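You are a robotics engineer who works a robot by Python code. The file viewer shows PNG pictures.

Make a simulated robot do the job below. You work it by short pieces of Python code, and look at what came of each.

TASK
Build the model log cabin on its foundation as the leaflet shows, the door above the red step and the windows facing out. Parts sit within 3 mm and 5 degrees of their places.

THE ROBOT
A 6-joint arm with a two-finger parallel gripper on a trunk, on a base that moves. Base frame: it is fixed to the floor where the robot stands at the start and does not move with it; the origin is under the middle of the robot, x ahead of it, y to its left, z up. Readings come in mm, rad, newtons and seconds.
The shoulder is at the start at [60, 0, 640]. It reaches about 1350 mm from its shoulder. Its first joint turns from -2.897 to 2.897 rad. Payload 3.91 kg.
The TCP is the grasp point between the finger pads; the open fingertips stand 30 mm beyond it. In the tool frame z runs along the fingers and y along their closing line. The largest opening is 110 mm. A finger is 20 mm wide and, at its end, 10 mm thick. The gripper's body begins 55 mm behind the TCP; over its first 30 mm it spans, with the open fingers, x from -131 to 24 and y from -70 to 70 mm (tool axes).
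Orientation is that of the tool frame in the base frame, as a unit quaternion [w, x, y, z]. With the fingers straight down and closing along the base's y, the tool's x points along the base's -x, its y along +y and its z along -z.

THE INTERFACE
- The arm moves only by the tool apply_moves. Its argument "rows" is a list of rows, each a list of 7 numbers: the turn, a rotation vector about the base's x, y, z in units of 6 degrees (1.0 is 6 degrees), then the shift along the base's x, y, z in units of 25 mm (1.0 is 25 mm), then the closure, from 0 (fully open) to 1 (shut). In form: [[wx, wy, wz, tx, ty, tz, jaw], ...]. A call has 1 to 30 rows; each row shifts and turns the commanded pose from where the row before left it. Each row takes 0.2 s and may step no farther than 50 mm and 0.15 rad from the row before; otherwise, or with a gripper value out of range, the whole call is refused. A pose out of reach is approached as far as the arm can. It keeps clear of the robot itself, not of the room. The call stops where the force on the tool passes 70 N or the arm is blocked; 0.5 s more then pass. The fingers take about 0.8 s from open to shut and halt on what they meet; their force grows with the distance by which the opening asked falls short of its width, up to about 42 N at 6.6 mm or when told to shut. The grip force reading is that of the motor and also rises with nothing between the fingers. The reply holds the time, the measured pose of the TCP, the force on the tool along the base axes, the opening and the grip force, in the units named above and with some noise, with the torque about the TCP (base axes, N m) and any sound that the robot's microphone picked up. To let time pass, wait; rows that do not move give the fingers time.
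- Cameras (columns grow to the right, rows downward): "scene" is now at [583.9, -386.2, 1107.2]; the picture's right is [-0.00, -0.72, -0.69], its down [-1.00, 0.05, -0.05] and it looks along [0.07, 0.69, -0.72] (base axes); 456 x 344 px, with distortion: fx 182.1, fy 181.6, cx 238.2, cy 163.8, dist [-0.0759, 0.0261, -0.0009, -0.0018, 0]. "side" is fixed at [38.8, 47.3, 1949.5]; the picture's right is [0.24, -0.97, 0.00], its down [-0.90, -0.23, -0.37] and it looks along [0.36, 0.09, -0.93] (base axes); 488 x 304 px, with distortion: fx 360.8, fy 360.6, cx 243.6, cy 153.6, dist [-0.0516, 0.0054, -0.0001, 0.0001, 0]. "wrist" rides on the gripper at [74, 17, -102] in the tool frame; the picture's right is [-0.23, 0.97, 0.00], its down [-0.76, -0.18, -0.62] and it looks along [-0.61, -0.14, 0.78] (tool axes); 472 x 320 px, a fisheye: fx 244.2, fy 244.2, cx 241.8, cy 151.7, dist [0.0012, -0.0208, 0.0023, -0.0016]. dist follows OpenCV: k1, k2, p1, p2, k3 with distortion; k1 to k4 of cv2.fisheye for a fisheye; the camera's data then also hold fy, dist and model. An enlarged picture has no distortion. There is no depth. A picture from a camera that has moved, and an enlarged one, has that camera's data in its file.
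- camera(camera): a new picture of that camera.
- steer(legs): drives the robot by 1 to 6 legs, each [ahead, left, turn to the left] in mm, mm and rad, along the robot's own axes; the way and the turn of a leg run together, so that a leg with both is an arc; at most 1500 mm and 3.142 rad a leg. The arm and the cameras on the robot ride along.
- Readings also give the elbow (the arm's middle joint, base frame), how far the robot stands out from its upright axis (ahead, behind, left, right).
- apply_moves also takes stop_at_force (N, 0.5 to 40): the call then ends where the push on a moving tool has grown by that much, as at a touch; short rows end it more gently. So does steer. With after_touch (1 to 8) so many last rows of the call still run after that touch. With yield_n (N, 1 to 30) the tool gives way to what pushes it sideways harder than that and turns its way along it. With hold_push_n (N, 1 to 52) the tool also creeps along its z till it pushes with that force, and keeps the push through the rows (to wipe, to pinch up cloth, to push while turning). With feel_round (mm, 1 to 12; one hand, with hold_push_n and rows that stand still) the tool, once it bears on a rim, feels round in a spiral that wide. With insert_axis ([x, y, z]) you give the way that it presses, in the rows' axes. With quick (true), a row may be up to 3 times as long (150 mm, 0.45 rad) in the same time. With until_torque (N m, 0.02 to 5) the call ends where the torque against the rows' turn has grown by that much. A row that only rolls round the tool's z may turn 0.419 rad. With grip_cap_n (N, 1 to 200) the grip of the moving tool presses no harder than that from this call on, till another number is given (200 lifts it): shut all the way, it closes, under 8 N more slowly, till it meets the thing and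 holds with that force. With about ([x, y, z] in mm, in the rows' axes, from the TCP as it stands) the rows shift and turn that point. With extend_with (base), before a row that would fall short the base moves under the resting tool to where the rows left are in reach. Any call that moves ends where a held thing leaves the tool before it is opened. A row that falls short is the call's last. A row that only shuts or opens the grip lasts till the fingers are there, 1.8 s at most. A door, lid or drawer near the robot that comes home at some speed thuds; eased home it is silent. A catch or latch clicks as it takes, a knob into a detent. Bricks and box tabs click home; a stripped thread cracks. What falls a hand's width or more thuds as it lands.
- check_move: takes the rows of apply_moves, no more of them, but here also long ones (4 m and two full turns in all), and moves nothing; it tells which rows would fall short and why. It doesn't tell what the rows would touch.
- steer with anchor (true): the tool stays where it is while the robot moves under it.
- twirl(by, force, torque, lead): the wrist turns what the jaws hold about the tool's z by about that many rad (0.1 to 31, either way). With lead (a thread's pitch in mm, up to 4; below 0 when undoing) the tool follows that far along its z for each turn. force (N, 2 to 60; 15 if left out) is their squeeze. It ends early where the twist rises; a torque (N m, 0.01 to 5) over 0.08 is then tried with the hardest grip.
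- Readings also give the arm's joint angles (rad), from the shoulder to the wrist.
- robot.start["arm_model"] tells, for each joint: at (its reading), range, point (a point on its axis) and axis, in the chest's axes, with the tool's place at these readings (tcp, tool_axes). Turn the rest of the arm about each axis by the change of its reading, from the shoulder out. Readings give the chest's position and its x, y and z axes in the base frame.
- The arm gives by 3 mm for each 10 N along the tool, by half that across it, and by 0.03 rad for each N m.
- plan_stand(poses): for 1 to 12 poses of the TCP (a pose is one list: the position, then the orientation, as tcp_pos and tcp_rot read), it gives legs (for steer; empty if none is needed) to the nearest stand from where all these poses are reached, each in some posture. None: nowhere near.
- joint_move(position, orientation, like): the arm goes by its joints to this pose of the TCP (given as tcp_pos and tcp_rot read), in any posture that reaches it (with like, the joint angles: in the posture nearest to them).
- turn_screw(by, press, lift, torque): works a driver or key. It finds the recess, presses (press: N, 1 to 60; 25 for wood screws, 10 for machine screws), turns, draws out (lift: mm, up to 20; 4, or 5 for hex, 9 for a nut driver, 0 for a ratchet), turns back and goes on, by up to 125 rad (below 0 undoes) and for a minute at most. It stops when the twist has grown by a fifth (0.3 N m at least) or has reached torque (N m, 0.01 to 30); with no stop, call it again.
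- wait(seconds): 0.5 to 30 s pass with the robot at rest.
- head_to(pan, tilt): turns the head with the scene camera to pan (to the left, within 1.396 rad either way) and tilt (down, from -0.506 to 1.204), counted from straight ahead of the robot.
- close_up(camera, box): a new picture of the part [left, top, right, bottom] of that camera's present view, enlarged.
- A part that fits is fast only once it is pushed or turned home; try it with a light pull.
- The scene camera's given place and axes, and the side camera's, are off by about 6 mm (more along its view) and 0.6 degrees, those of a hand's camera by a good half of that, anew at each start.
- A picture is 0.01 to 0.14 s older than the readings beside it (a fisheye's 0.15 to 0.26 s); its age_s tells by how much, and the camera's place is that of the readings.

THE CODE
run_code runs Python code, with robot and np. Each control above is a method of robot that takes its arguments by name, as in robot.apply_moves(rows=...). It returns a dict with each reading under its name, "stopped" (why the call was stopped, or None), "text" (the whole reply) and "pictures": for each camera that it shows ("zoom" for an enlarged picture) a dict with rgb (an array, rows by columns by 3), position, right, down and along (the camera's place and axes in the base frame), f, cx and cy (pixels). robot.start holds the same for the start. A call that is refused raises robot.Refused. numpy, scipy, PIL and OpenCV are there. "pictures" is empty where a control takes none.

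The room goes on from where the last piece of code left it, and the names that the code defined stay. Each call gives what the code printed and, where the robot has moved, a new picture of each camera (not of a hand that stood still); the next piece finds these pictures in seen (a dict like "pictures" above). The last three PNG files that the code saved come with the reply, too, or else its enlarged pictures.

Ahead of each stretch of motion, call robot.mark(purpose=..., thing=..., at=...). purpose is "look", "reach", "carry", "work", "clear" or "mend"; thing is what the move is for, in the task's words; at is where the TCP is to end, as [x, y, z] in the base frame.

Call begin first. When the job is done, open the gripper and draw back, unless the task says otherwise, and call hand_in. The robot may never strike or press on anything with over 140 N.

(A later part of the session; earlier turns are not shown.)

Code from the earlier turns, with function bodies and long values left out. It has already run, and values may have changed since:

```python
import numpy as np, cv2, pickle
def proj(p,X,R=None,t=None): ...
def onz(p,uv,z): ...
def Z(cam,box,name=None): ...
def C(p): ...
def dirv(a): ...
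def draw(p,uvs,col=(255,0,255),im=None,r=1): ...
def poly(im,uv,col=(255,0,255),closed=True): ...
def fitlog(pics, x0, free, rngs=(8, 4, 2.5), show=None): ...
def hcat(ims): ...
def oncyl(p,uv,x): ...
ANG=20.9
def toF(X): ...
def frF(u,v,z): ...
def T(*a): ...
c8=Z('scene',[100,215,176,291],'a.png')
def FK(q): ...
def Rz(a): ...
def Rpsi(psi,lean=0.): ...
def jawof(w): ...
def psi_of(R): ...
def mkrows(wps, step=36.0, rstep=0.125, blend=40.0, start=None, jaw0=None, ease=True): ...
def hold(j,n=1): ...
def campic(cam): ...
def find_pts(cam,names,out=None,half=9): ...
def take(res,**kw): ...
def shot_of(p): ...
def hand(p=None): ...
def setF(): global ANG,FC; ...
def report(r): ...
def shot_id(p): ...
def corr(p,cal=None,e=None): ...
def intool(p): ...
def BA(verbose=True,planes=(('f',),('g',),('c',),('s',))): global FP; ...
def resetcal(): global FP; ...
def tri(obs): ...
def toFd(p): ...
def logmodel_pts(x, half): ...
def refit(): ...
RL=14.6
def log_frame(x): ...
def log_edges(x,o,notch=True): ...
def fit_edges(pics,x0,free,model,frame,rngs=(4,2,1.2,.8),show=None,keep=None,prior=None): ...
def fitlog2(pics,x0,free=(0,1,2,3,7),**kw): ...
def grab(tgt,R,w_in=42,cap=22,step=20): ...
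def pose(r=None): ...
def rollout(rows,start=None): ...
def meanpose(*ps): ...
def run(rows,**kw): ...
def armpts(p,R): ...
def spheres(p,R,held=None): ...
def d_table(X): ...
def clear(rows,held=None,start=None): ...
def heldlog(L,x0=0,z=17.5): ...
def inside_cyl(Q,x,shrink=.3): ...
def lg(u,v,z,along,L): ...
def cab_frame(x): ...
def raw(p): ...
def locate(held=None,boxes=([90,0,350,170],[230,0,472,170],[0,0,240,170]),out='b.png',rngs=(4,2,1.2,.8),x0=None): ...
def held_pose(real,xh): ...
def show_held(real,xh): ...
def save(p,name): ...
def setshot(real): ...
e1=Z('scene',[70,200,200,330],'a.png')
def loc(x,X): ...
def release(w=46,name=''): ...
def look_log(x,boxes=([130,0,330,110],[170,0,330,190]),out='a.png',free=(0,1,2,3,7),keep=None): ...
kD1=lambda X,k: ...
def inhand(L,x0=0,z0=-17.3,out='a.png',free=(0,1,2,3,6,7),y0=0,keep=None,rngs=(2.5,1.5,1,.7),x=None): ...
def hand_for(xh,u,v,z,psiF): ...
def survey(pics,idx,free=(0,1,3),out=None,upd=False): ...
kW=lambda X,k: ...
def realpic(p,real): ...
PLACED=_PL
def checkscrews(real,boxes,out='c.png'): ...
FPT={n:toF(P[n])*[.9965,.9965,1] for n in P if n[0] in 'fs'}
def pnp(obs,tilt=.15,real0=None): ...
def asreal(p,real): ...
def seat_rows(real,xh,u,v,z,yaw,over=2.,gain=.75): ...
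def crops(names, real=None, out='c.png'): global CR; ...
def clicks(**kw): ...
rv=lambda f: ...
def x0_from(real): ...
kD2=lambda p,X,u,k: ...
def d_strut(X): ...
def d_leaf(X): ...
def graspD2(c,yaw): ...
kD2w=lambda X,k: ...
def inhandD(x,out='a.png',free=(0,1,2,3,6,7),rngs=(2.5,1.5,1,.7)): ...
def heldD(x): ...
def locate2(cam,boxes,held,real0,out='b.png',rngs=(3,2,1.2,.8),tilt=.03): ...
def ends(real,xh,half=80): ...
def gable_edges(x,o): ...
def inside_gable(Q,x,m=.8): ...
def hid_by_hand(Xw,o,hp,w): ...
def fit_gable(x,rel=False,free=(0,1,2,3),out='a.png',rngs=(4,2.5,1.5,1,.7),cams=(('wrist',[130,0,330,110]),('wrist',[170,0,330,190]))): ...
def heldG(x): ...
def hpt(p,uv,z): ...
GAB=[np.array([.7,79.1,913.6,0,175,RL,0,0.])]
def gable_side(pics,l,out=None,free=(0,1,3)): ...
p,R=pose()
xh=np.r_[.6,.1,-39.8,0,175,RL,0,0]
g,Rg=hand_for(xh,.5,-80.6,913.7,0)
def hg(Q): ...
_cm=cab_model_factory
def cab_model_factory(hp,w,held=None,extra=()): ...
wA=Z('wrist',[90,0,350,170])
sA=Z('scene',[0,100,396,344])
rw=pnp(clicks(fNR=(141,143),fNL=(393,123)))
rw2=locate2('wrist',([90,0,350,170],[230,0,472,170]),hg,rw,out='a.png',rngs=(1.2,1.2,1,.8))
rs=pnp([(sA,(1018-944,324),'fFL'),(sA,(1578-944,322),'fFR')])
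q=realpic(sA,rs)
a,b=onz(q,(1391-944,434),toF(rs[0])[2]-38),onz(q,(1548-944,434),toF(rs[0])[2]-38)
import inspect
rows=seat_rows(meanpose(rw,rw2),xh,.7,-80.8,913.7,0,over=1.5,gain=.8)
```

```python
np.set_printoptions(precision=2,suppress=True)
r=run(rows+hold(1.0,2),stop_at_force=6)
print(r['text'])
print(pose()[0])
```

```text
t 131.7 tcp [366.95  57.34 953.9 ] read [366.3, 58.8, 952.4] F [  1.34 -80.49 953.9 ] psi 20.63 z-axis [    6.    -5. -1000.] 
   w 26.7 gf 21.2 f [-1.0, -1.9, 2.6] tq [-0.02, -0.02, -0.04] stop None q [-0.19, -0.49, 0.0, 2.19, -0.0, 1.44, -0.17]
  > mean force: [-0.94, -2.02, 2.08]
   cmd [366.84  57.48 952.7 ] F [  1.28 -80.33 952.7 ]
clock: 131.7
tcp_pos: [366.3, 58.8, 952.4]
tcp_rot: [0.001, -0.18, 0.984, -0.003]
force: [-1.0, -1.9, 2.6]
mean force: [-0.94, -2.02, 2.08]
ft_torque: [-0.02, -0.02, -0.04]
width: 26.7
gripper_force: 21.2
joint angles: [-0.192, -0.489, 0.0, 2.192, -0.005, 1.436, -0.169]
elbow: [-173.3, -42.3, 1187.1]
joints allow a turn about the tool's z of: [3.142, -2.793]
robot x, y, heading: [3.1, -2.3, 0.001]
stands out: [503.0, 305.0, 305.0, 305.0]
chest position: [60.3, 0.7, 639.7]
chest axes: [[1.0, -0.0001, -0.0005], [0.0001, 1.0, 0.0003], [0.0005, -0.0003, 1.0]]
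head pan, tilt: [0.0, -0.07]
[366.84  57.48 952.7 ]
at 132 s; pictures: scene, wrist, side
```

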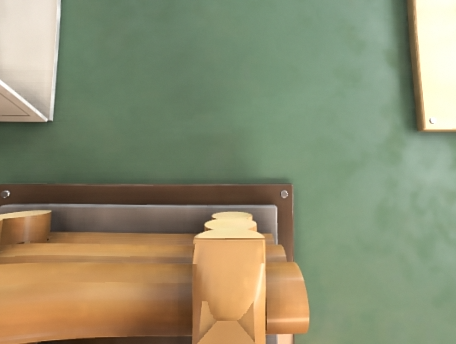

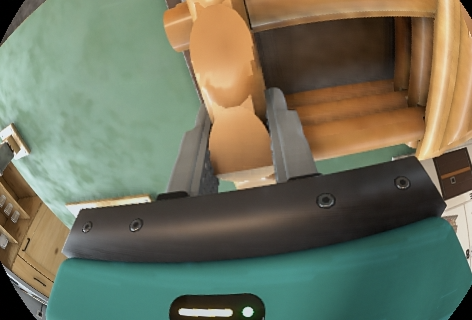

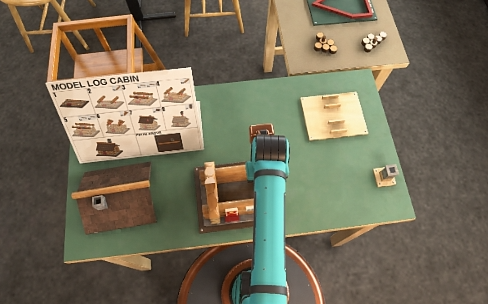

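```python
a=Z('side',[62,150,170,245],'roof_side.png')
b=Z('side',[85,125,200,170],'leaf_side.png')
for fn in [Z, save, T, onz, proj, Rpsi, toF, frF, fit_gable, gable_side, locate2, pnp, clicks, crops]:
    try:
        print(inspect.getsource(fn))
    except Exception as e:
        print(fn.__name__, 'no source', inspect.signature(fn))
print(GAB)
```

```text
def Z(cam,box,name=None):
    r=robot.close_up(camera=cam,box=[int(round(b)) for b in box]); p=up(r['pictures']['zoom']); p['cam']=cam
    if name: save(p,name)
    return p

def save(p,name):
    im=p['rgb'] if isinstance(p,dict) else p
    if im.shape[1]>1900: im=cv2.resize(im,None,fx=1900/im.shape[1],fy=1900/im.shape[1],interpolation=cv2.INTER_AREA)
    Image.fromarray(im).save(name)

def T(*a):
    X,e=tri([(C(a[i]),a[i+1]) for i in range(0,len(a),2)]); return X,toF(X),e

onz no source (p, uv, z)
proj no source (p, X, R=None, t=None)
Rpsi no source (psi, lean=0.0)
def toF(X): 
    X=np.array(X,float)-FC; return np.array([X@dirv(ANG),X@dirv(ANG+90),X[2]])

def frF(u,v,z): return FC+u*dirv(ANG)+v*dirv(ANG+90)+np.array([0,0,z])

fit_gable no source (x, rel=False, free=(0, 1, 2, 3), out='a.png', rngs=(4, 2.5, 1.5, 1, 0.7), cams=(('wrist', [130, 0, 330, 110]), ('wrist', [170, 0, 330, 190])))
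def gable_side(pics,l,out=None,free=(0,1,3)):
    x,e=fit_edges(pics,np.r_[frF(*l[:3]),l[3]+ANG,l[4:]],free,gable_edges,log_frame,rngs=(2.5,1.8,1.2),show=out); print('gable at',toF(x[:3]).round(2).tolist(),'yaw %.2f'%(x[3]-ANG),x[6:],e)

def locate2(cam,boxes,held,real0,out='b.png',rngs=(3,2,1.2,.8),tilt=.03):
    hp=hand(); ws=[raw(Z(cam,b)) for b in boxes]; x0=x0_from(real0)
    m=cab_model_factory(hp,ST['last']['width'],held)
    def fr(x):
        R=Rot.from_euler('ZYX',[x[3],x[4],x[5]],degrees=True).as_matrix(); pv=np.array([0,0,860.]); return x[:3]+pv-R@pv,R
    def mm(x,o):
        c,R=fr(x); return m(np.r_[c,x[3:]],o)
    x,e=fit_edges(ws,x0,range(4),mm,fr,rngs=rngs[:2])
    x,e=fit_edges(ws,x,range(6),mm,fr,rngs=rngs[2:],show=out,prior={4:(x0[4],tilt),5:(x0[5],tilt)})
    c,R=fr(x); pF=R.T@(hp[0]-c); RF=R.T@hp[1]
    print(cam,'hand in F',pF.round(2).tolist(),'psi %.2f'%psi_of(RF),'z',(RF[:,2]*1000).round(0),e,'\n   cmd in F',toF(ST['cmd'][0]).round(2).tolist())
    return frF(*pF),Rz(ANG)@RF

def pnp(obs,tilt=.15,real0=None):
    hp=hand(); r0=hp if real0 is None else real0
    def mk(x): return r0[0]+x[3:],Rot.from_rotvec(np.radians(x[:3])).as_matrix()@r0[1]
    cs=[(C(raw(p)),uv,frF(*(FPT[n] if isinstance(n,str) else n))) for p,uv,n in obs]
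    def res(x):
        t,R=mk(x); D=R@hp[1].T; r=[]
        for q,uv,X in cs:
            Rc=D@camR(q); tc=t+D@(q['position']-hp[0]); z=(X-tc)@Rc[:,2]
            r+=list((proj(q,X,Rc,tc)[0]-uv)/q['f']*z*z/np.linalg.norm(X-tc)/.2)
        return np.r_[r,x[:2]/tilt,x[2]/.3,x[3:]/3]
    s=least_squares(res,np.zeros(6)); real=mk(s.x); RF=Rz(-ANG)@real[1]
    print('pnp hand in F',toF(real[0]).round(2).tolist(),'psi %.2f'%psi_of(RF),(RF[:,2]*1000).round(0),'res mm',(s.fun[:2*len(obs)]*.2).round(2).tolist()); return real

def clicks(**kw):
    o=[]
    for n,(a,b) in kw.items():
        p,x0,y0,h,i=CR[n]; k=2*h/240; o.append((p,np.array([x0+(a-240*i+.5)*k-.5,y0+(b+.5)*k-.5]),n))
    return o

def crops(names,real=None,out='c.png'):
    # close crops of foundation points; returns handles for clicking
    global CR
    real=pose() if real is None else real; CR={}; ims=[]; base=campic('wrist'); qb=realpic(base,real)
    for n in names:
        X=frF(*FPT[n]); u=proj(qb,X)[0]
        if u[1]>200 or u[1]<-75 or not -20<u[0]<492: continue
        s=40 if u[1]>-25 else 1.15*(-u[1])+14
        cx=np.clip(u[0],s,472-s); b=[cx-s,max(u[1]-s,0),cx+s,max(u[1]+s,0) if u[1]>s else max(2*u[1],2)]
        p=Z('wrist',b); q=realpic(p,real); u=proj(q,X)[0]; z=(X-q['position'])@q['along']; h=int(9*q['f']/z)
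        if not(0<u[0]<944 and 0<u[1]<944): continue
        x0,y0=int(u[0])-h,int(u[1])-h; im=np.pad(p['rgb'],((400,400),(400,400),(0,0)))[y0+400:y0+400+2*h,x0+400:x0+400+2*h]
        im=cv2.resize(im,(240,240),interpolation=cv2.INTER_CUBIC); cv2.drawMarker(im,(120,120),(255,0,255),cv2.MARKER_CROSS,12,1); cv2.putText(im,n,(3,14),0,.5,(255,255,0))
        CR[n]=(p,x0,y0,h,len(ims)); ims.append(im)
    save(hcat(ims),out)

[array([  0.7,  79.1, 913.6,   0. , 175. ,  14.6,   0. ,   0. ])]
at 132 s; pictures: roof_side.png, leaf_side.png
```

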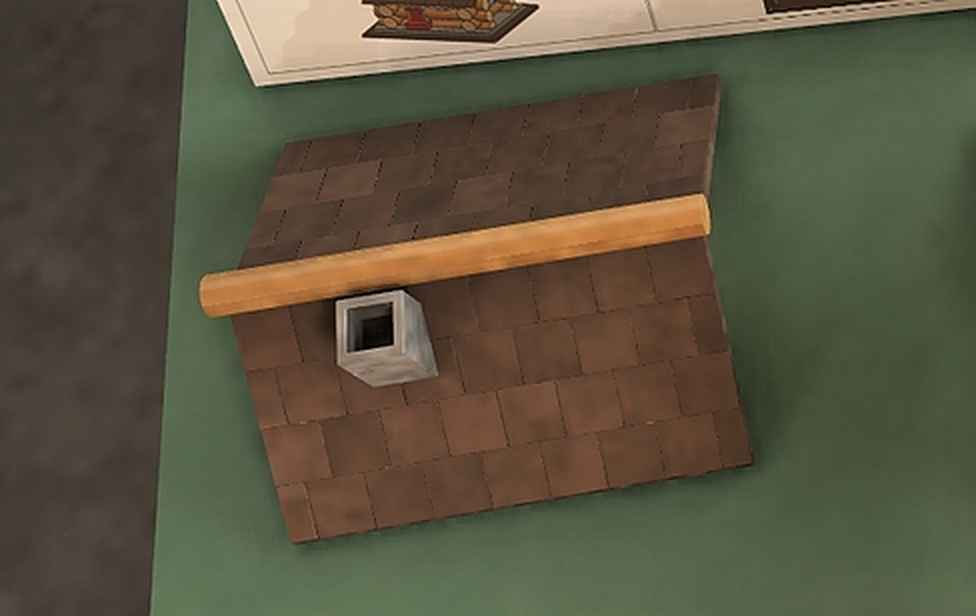

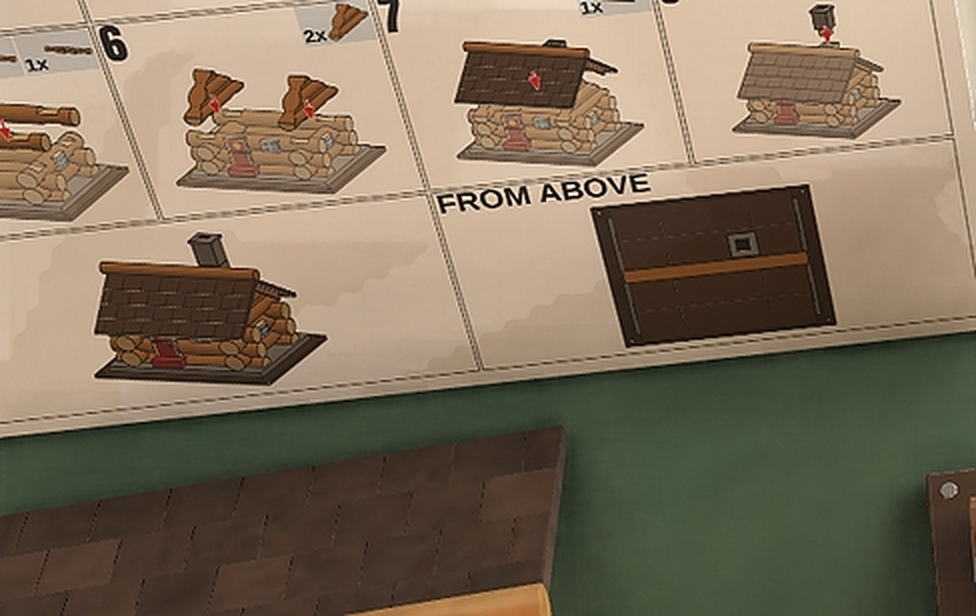

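```python
save(e1,'e1.png'); save(c8,'c8.png')
p0,Rc=pose()
Rr=Rpsi(ANG+93)
way=[(p0+[0,0,68],Rc,jawof(46)),(frF(15,120,1050),Rpsi(ANG+50),jawof(46)),(frF(38,383,1030),Rr,jawof(46)),(frF(38,383,985),Rr,jawof(46))]
rows=mkrows(way,step=35,jaw0=jawof(46))
print(len(rows)); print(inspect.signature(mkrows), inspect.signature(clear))
print(clear(rows))
```

```text
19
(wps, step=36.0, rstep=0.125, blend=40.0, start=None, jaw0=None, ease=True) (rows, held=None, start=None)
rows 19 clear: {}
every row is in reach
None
at 132 s; pictures: scene, wrist, side, e1.png, c8.png
```

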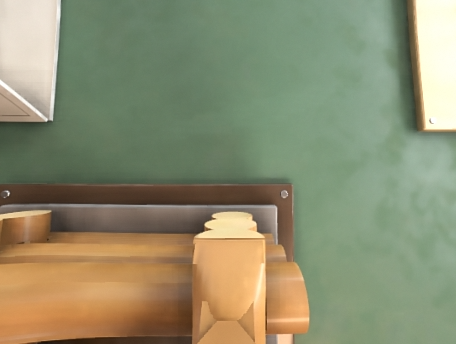

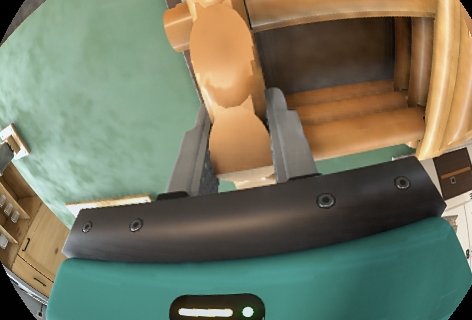

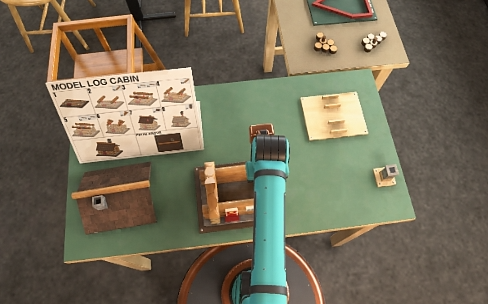

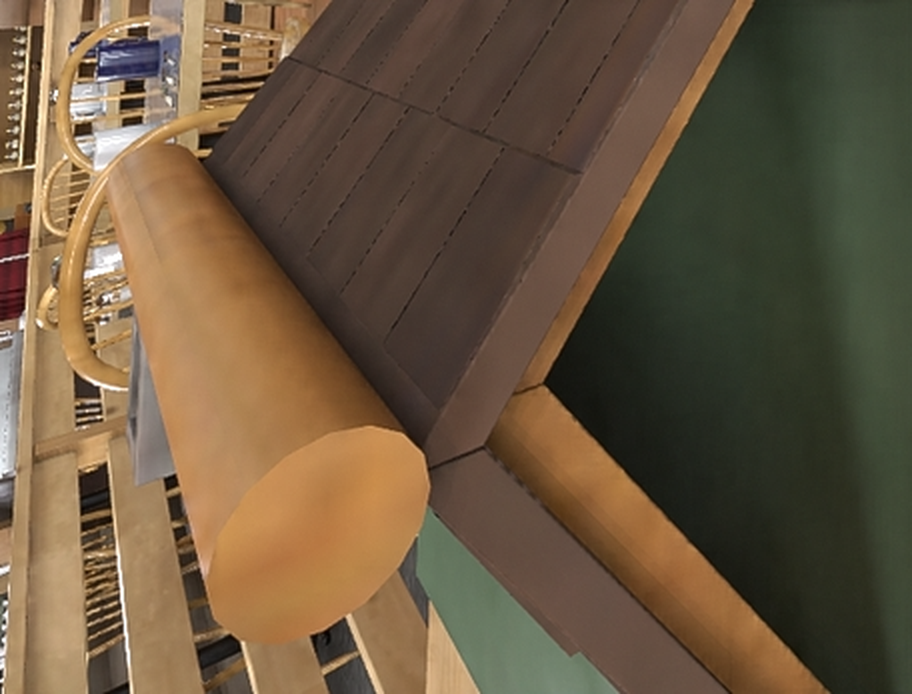

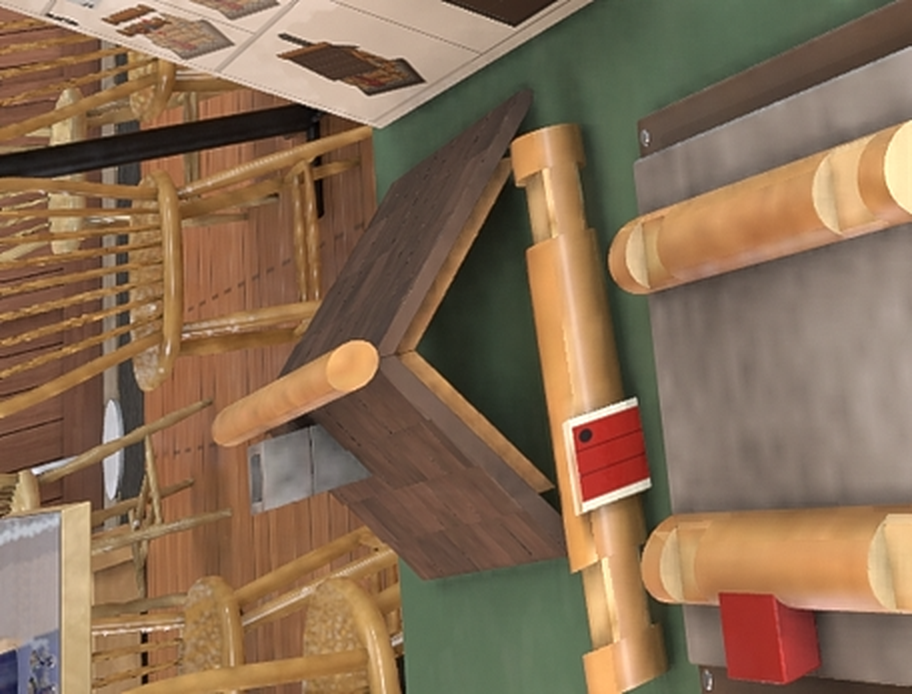

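```python
r=release(46,'second gable')
robot.mark(purpose='reach',thing='roof',at=frF(38,383,925).tolist())
way=[(p0+[0,0,75],Rc,jawof(46)),(frF(15,100,1055),Rpsi(ANG+45),jawof(46)),(frF(38,360,1030),Rr,jawof(46)),(frF(38,383,990),Rr,jawof(46))]
rows=mkrows(way,step=35,jaw0=jawof(46),blend=25)
ro=rollout(rows)
print(len(rows)); print(np.round(rows,2)[:6])
r=run(rows+hold(jawof(46),2))
```

```text
t 133.2 tcp [366.8   57.53 953.73] read [366.4, 58.3, 952.8] F [  1.27 -80.26 953.73] psi 20.76 z-axis [    1.    -3. -1000.] 
   w 45.9 gf 0.0 f [0.7, -0.4, -0.8] tq [-0.02, -0.02, -0.02] stop None q [-0.19, -0.49, 0.0, 2.19, -0.0, 1.44, -0.18]
  > mean force: [-0.96, -0.12, 0.45]
   cmd [366.84  57.48 952.7 ] F [  1.28 -80.33 952.7 ]
19
[[ 0.    0.    0.    0.    0.    0.67  0.58]
 [-0.   -0.    0.   -0.    0.    1.34  0.58]
 [-0.   -0.    0.67 -0.18  0.62  1.05  0.58]
 [-0.   -0.    1.14 -0.31  1.06  0.2   0.58]
 [-0.   -0.    1.14 -0.31  1.06  0.17  0.58]
 [-0.   -0.    1.14 -0.31  1.06  0.17  0.58]]
t 138.2 tcp [235.81 504.89 992.39] read [235.2, 504.3, 990.6] F [ 37.22 384.49 992.39] psi 113.56 z-axis [   -2.     4. -1000.] 
   w 45.9 gf 0.0 f [0.0, 0.0, -0.3] tq [0.04, 0.0, -0.02] stop None q [-1.24, -0.1, 0.0, 1.83, 0.0, 1.42, -0.74]
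  > mean force: [-0.14, 0.26, -0.12]
   cmd [237.07 503.77 990.  ] F [ 38. 383. 990.]
at 138 s; pictures: scene, wrist, side
```

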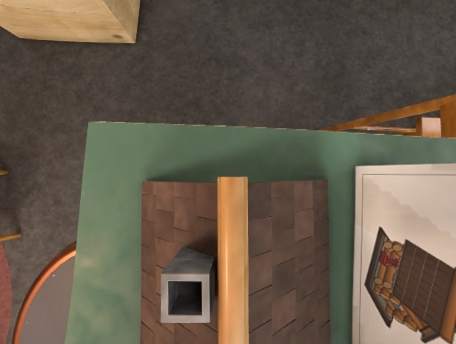

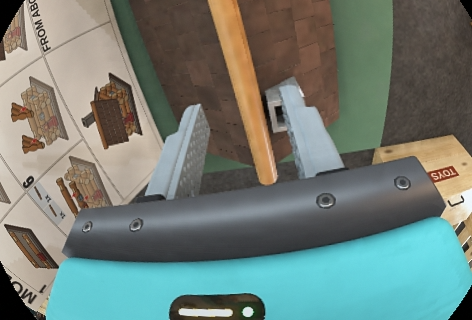

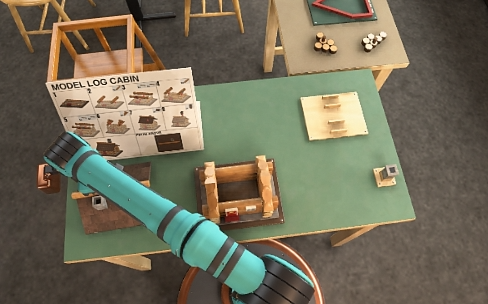

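```python
cab=Z('side',[190,150,290,235],'cab.png')
g2=np.array([.7,-80.8,913.6,0,175,RL,0,0])
gable_side([cab],g2); gable_side([cab],GAB[0])
GAB.append(g2)
rs1=Z('scene',[130,160,340,344],'rs1.png')
rw1=Z('wrist',[130,0,350,200],'rw1.png')
print(rs1['rgb'].shape,rw1['rgb'].shape)
```

```text
gable at [3.26, -81.39, 913.6] yaw -0.00 [0. 0.] {1: (33, 0.13), 2: (177, 0.25), 3: (13, 0.25)}
gable at [1.18, 78.88, 913.6] yaw -0.33 [0. 0.] {1: (34, 0.4), 2: (171, 0.29), 3: (17, 0.05)}
(694, 912, 3) (944, 944, 3)
at 138 s; pictures: cab.png, rs1.png, rw1.png
```

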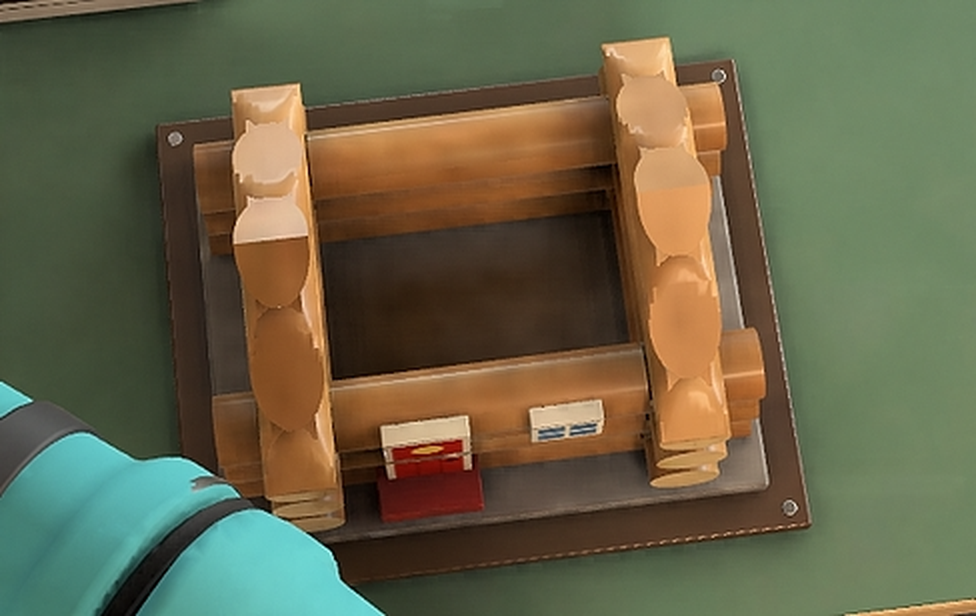

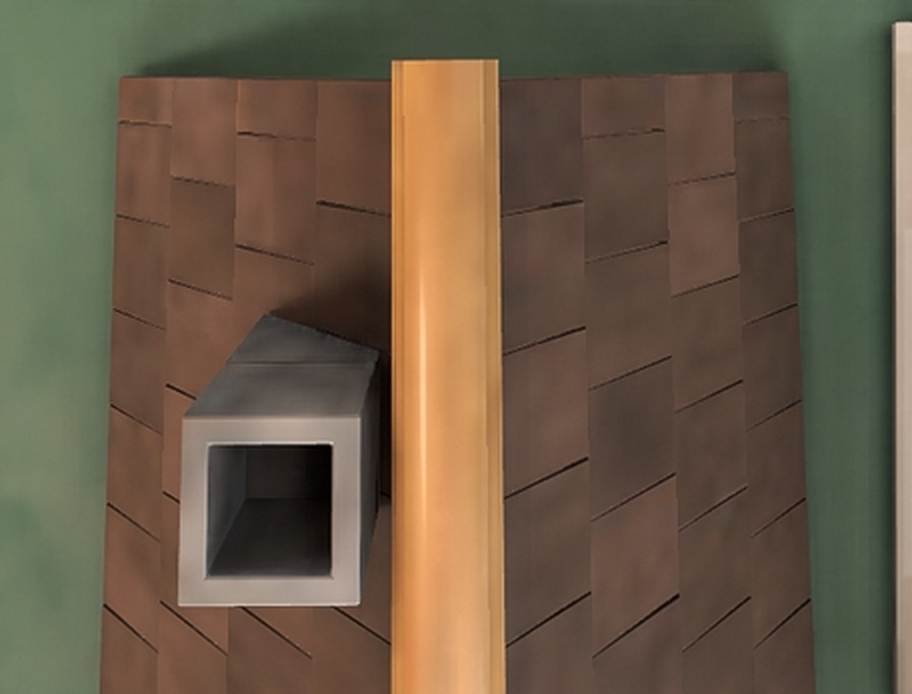

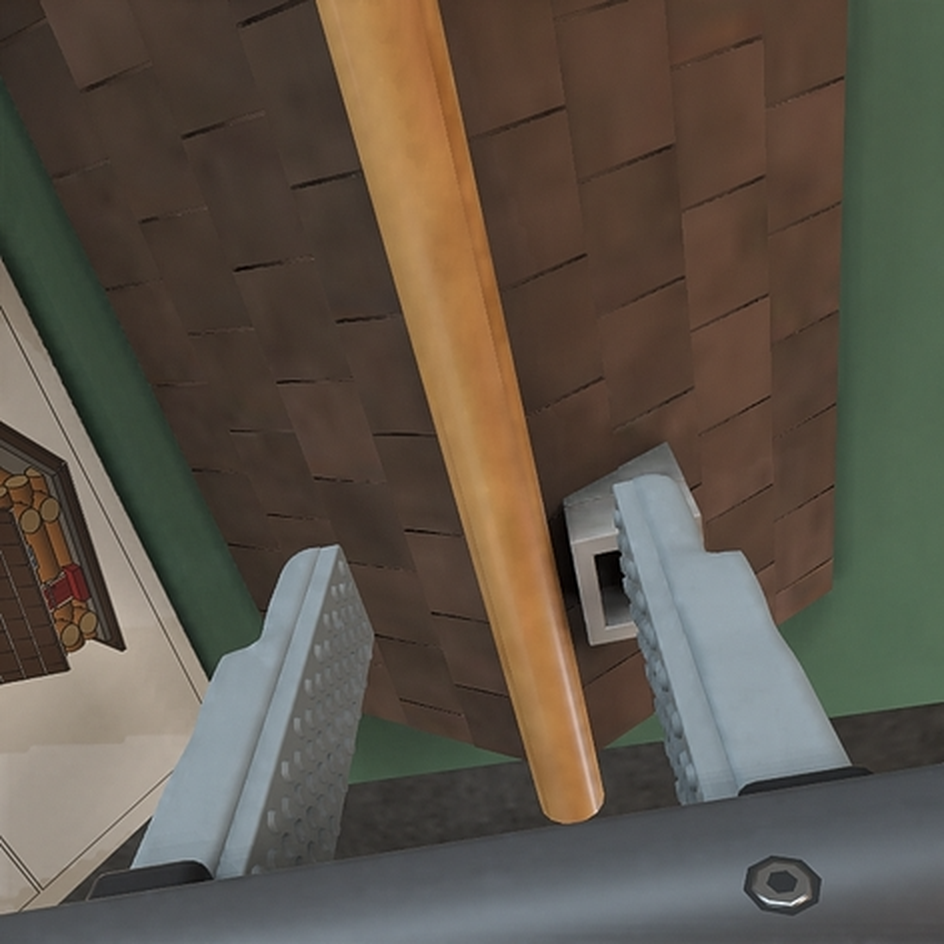

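```python
gz=Z('side',[230,150,295,225])
gable_side([gz],g2,out='a.png')
gl=Z('side',[180,155,245,230])
gable_side([gl],GAB[0],out='b.png')
save(gz,'gz.png')
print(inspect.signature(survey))
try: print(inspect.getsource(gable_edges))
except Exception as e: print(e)
for l in PLACED: print(np.round(l,2))
```

```text
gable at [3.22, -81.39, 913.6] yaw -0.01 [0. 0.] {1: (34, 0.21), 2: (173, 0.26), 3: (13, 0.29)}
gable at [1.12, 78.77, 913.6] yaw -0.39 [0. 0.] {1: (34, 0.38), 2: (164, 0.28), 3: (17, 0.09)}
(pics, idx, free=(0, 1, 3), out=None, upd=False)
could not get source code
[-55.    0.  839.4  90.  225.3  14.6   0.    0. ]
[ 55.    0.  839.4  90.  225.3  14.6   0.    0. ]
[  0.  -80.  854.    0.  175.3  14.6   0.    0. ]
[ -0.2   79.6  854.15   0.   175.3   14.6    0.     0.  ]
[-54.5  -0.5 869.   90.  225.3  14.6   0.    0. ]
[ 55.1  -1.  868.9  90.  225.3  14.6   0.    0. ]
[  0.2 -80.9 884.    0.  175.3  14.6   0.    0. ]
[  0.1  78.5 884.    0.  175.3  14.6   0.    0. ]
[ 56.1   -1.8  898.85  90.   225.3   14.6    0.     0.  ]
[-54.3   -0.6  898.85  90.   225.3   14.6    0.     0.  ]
at 138 s; pictures: a.png, b.png, gz.png
```

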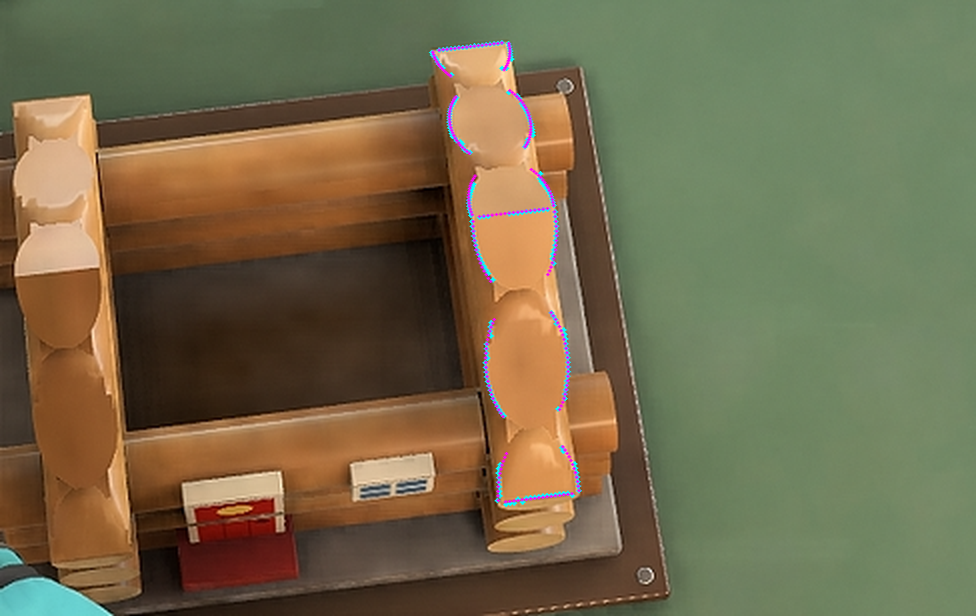

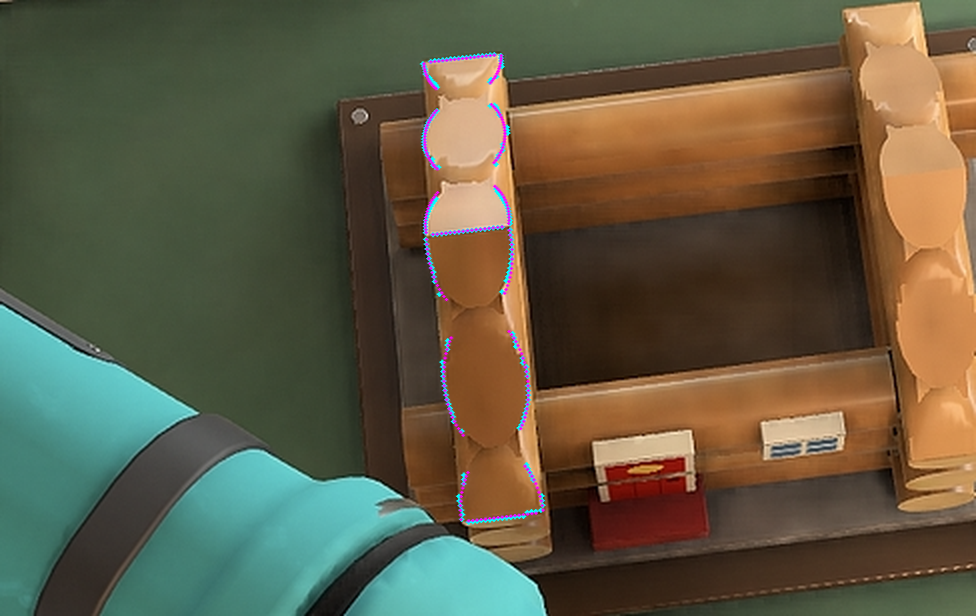

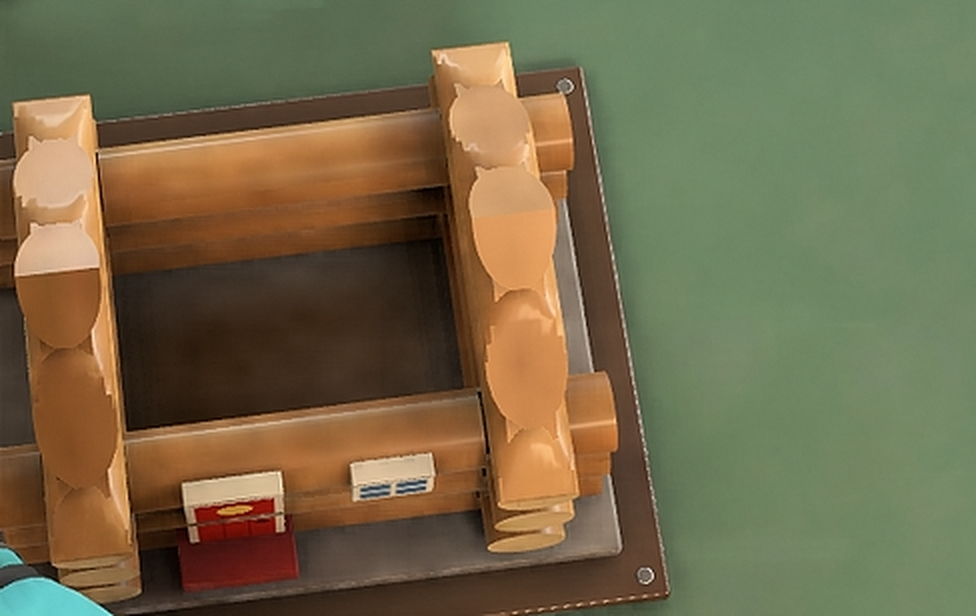

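```python
survey([cab],[4,5,6,7,8,9],out='a.png')
print(FPT)
q=C(cab)
for n,uv in dict(fFL=(175.0,138.5),fFR=(718.5,75.5),fNR=(789.5,508.5)).items():
    print(n,proj(q,frF(*FPT[n]))[0],uv, toF(onz(q,uv,FPT[n][2])))
gable_side([cab],g2,free=(0,1,2,3)); gable_side([cab],GAB[0],free=(0,1,2,3))
gable_side([cab],g2,free=(0,1,3,6,7)); gable_side([cab],GAB[0],free=(0,1,3,6,7))
```

```text
4 at [-54.38, -0.99, 869.0] off [0.12, -0.49, 0.0] yaw 0.15 pitch 0.00 {0: (67, 0.14), 1: (19, 0.51)}
5 at [55.58, -1.3, 868.9] off [0.48, -0.3, 0.0] yaw 0.05 pitch 0.00 {0: (73, 0.13), 1: (28, 0.17)}
6 at [1.42, -80.71, 884.0] off [1.22, 0.19, 0.0] yaw 0.33 pitch 0.00 {0: (90, 0.13), 1: (86, 0.06)}
7 at [0.63, 78.37, 884.0] off [0.53, -0.13, 0.0] yaw -0.12 pitch 0.00 {0: (69, 0.09), 1: (88, 0.18), 2: (4, 0.75)}
8 at [57.12, -1.81, 898.85] off [1.02, -0.01, 0.0] yaw 0.34 pitch 0.00 {0: (188, 0.15), 1: (65, 0.19), 2: (73, 0.56)}
9 at [-53.04, -0.43, 898.85] off [1.26, 0.17, 0.0] yaw 0.39 pitch 0.00 {0: (191, 0.1), 1: (76, 0.47), 2: (87, 0.17)}
{'fFL': array([100.56, 125.43, 830.3 ]), 'fFR': array([ 100.57, -125.43,  830.17]), 'fNL': array([-100.56,  125.43,  830.29]), 'fNR': array([-100.57, -125.43,  830.33]), 'sFL': array([-61.6 ,  49.11, 853.1 ]), 'sFR': array([-61.59,   6.03, 853.12]), 'sNL': array([-87.24,  49.07, 853.22]), 'sNR': array([-87.35,   5.99, 853.13])}
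fFL [176.27 139.06] (175.0, 138.5) [100.9  125.99 830.3 ]
fFR [718.12  76.63] (718.5, 75.5) [ 101.1  -125.69  830.17]
fNR [788.51 506.83] (789.5, 508.5) [-101.34 -125.74  830.33]
gable at [-2.78, -79.78, 929.36] yaw -0.14 [0. 0.] {1: (34, 0.07), 2: (169, 0.35), 3: (13, 0.68)}
gable at [-0.15, 78.6, 917.77] yaw -0.35 [0. 0.] {1: (31, 0.06), 2: (171, 0.3), 3: (17, 0.04)}
gable at [3.23, -81.45, 913.6] yaw 0.02 [ 0.18 -0.1 ] {1: (33, 0.09), 2: (177, 0.26), 3: (13, 0.04)}
gable at [1.37, 78.89, 913.6] yaw -0.37 [0.24 0.07] {1: (34, 0.29), 2: (171, 0.29), 3: (17, 0.02)}
at 138 s; pictures: a.png
```

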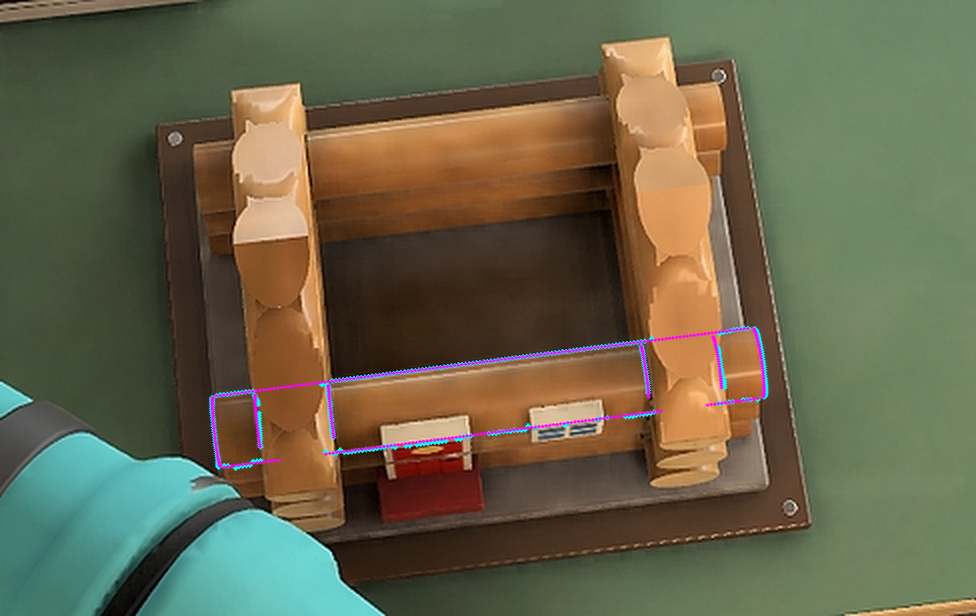

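```python
rw2_=Z('wrist',[20,0,440,40],'rw2.png')
rw3=Z('wrist',[235,90,315,195],'rw3.png')
rs2=Z('scene',[150,235,260,335],'rs2.png')
rs3=Z('scene',[190,160,280,215])
rsd=Z('side',[62,150,170,245])
H0=hand(); P0=pose()
print(H0[0],P0[0])
for p in (rw2_,rw3,rs1,rs2): print(p['f'],p['along'],p['position'])
```

```text
[235.81 504.89 992.39] [237.07 503.77 990.  ]
268.4 [-0.11  0.61 -0.78] [ 250.   429.9 1094.1]
2092.6 [-0.11  0.61 -0.78] [ 250.   429.9 1094.1]
643.6 [-0.03  0.06 -1.  ] [ 188.8  611.5 1026.9]
1155.0 [-0.03  0.06 -1.  ] [ 188.8  611.5 1026.9]
at 138 s; pictures: rw2.png, rw3.png, rs2.png
```

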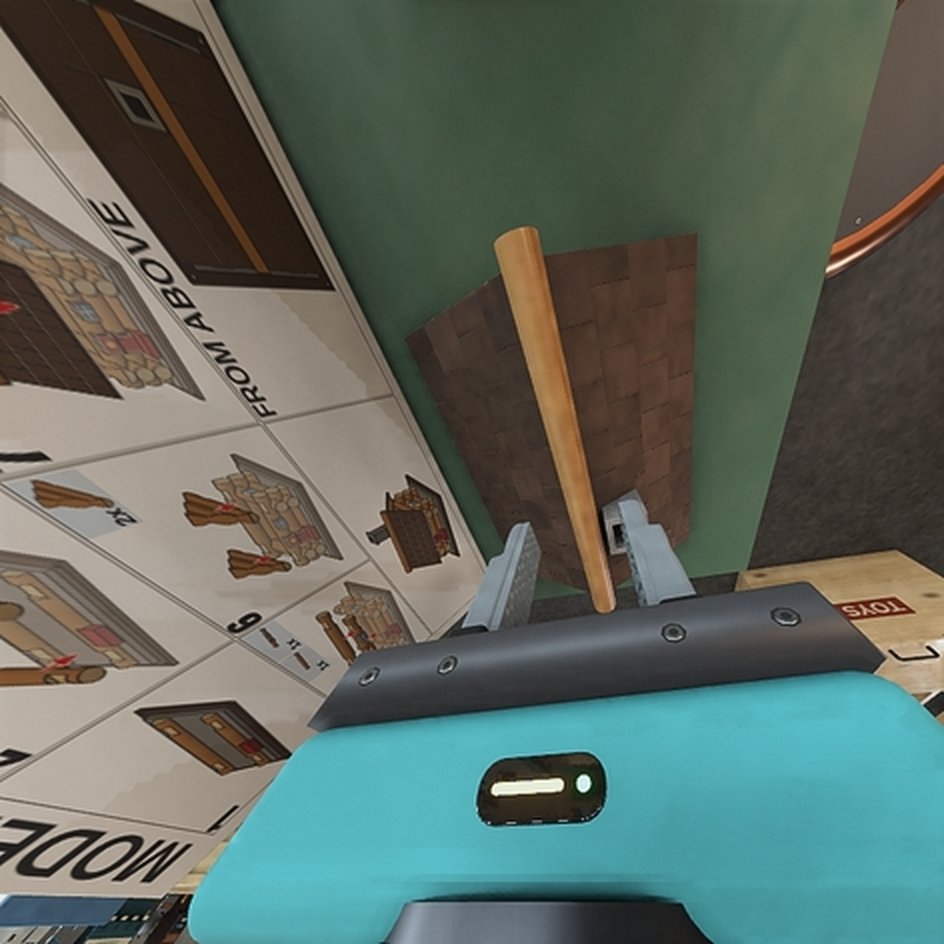

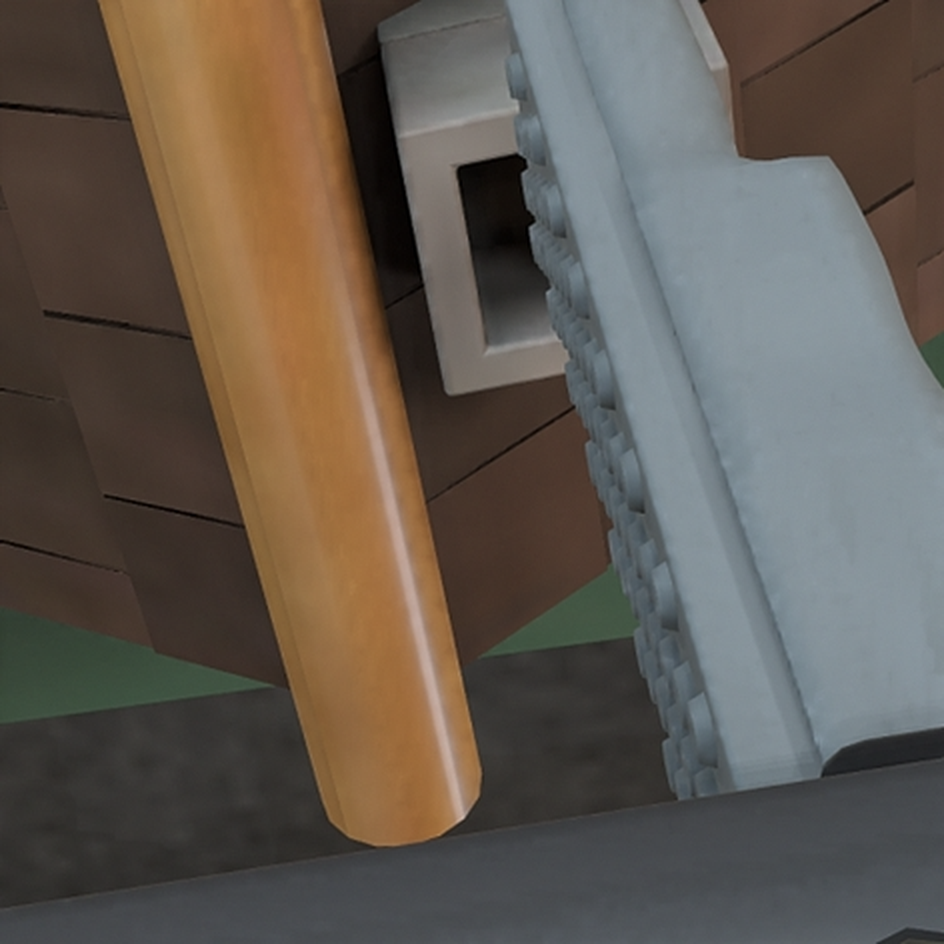

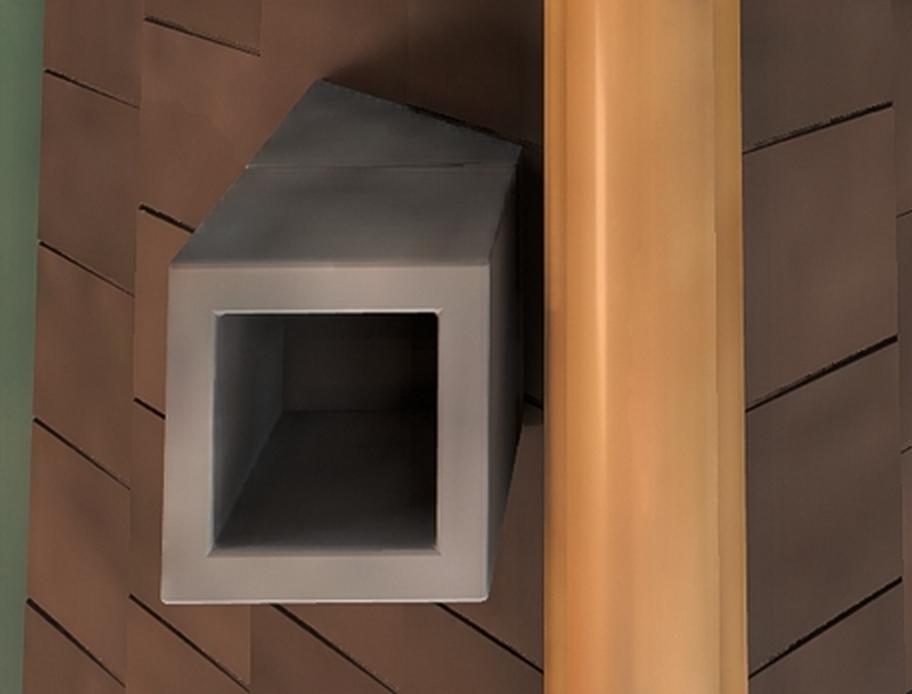

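```python
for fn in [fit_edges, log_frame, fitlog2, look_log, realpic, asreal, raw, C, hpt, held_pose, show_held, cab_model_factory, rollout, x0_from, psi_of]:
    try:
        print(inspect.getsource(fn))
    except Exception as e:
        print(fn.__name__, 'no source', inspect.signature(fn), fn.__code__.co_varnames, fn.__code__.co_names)
def TF(*a):
    X,F,e=T(*a); print(F.round(1),np.round(e,1)); return F
print('eaves')
TF(rw2_,(696,234),rsd,(752,464)); TF(rw2_,(405,339),rsd,(718,74)); TF(rs1,(121,76),rsd,(293,545)); TF(rs1,(787,71),rsd,(286,143))
print('socket')
TF(rs2,(487,601),rw3,(400,137)); TF(rs2,(489,262),rw3,(446,395))
TF(rs2,(487,601),rsd,(402,289)); TF(rs2,(489,262),rsd,(335,298))
```

```text
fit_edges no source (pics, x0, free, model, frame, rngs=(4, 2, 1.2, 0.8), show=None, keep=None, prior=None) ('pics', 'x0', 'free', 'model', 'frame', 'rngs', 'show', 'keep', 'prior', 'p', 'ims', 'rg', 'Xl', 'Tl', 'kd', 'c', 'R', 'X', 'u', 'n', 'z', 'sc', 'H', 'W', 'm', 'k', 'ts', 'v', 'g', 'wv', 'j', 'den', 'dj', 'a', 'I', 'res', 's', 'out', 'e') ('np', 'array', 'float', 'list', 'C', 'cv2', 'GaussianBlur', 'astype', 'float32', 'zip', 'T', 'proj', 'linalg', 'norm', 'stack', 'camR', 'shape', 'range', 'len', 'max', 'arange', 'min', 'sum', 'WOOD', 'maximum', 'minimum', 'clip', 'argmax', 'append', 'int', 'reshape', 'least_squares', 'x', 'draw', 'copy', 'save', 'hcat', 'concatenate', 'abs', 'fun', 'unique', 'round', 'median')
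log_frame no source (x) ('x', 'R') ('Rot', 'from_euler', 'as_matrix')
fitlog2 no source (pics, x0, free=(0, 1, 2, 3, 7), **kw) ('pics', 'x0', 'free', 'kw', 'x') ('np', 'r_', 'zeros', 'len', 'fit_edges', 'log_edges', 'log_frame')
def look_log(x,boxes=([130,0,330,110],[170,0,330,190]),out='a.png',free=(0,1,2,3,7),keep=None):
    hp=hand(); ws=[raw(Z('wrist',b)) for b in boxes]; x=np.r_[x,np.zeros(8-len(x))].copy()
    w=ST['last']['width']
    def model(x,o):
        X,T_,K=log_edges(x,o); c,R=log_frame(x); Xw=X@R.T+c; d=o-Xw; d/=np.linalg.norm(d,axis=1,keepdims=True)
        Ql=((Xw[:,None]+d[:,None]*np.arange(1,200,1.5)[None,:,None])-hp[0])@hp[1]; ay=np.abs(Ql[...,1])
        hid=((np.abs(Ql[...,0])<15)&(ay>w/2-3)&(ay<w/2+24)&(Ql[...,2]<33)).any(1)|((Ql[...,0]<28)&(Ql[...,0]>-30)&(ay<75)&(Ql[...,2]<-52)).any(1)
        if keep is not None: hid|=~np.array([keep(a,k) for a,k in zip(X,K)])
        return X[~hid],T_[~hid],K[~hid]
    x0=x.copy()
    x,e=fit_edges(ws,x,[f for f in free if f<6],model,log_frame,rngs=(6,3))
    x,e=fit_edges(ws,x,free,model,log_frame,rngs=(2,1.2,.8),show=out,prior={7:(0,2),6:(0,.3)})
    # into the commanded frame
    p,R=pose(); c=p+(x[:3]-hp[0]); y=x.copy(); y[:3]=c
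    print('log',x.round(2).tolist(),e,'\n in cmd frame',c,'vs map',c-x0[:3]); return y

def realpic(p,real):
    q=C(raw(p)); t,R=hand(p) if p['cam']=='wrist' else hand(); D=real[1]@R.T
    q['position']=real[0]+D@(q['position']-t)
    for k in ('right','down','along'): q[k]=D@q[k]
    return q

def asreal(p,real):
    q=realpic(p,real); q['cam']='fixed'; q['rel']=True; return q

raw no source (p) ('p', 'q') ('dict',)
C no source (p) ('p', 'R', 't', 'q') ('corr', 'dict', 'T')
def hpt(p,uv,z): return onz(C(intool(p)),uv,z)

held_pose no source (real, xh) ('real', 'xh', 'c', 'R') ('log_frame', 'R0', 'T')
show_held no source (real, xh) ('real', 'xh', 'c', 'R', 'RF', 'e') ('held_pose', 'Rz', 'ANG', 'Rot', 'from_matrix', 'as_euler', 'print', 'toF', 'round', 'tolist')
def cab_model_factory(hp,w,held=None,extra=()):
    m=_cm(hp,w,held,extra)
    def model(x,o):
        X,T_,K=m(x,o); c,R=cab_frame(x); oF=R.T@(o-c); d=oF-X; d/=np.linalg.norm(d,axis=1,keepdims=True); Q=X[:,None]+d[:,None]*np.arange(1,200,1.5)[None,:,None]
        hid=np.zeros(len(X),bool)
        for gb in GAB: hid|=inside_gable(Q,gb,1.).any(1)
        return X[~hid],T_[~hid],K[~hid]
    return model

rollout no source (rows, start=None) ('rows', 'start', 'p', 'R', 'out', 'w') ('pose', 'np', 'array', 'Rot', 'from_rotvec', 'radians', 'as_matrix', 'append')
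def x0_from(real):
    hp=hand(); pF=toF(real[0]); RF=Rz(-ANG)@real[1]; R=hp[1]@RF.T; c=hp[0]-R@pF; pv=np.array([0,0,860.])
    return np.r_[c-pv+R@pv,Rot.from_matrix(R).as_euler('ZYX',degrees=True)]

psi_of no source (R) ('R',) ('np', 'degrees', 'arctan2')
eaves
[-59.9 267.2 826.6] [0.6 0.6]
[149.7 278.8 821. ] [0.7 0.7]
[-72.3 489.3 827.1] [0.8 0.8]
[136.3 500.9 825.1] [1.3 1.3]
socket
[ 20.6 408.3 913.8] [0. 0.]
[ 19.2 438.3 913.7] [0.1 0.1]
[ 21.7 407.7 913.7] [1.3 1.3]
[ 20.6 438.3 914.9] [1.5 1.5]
at 138 s; pictures: none, as the robot has not moved
```

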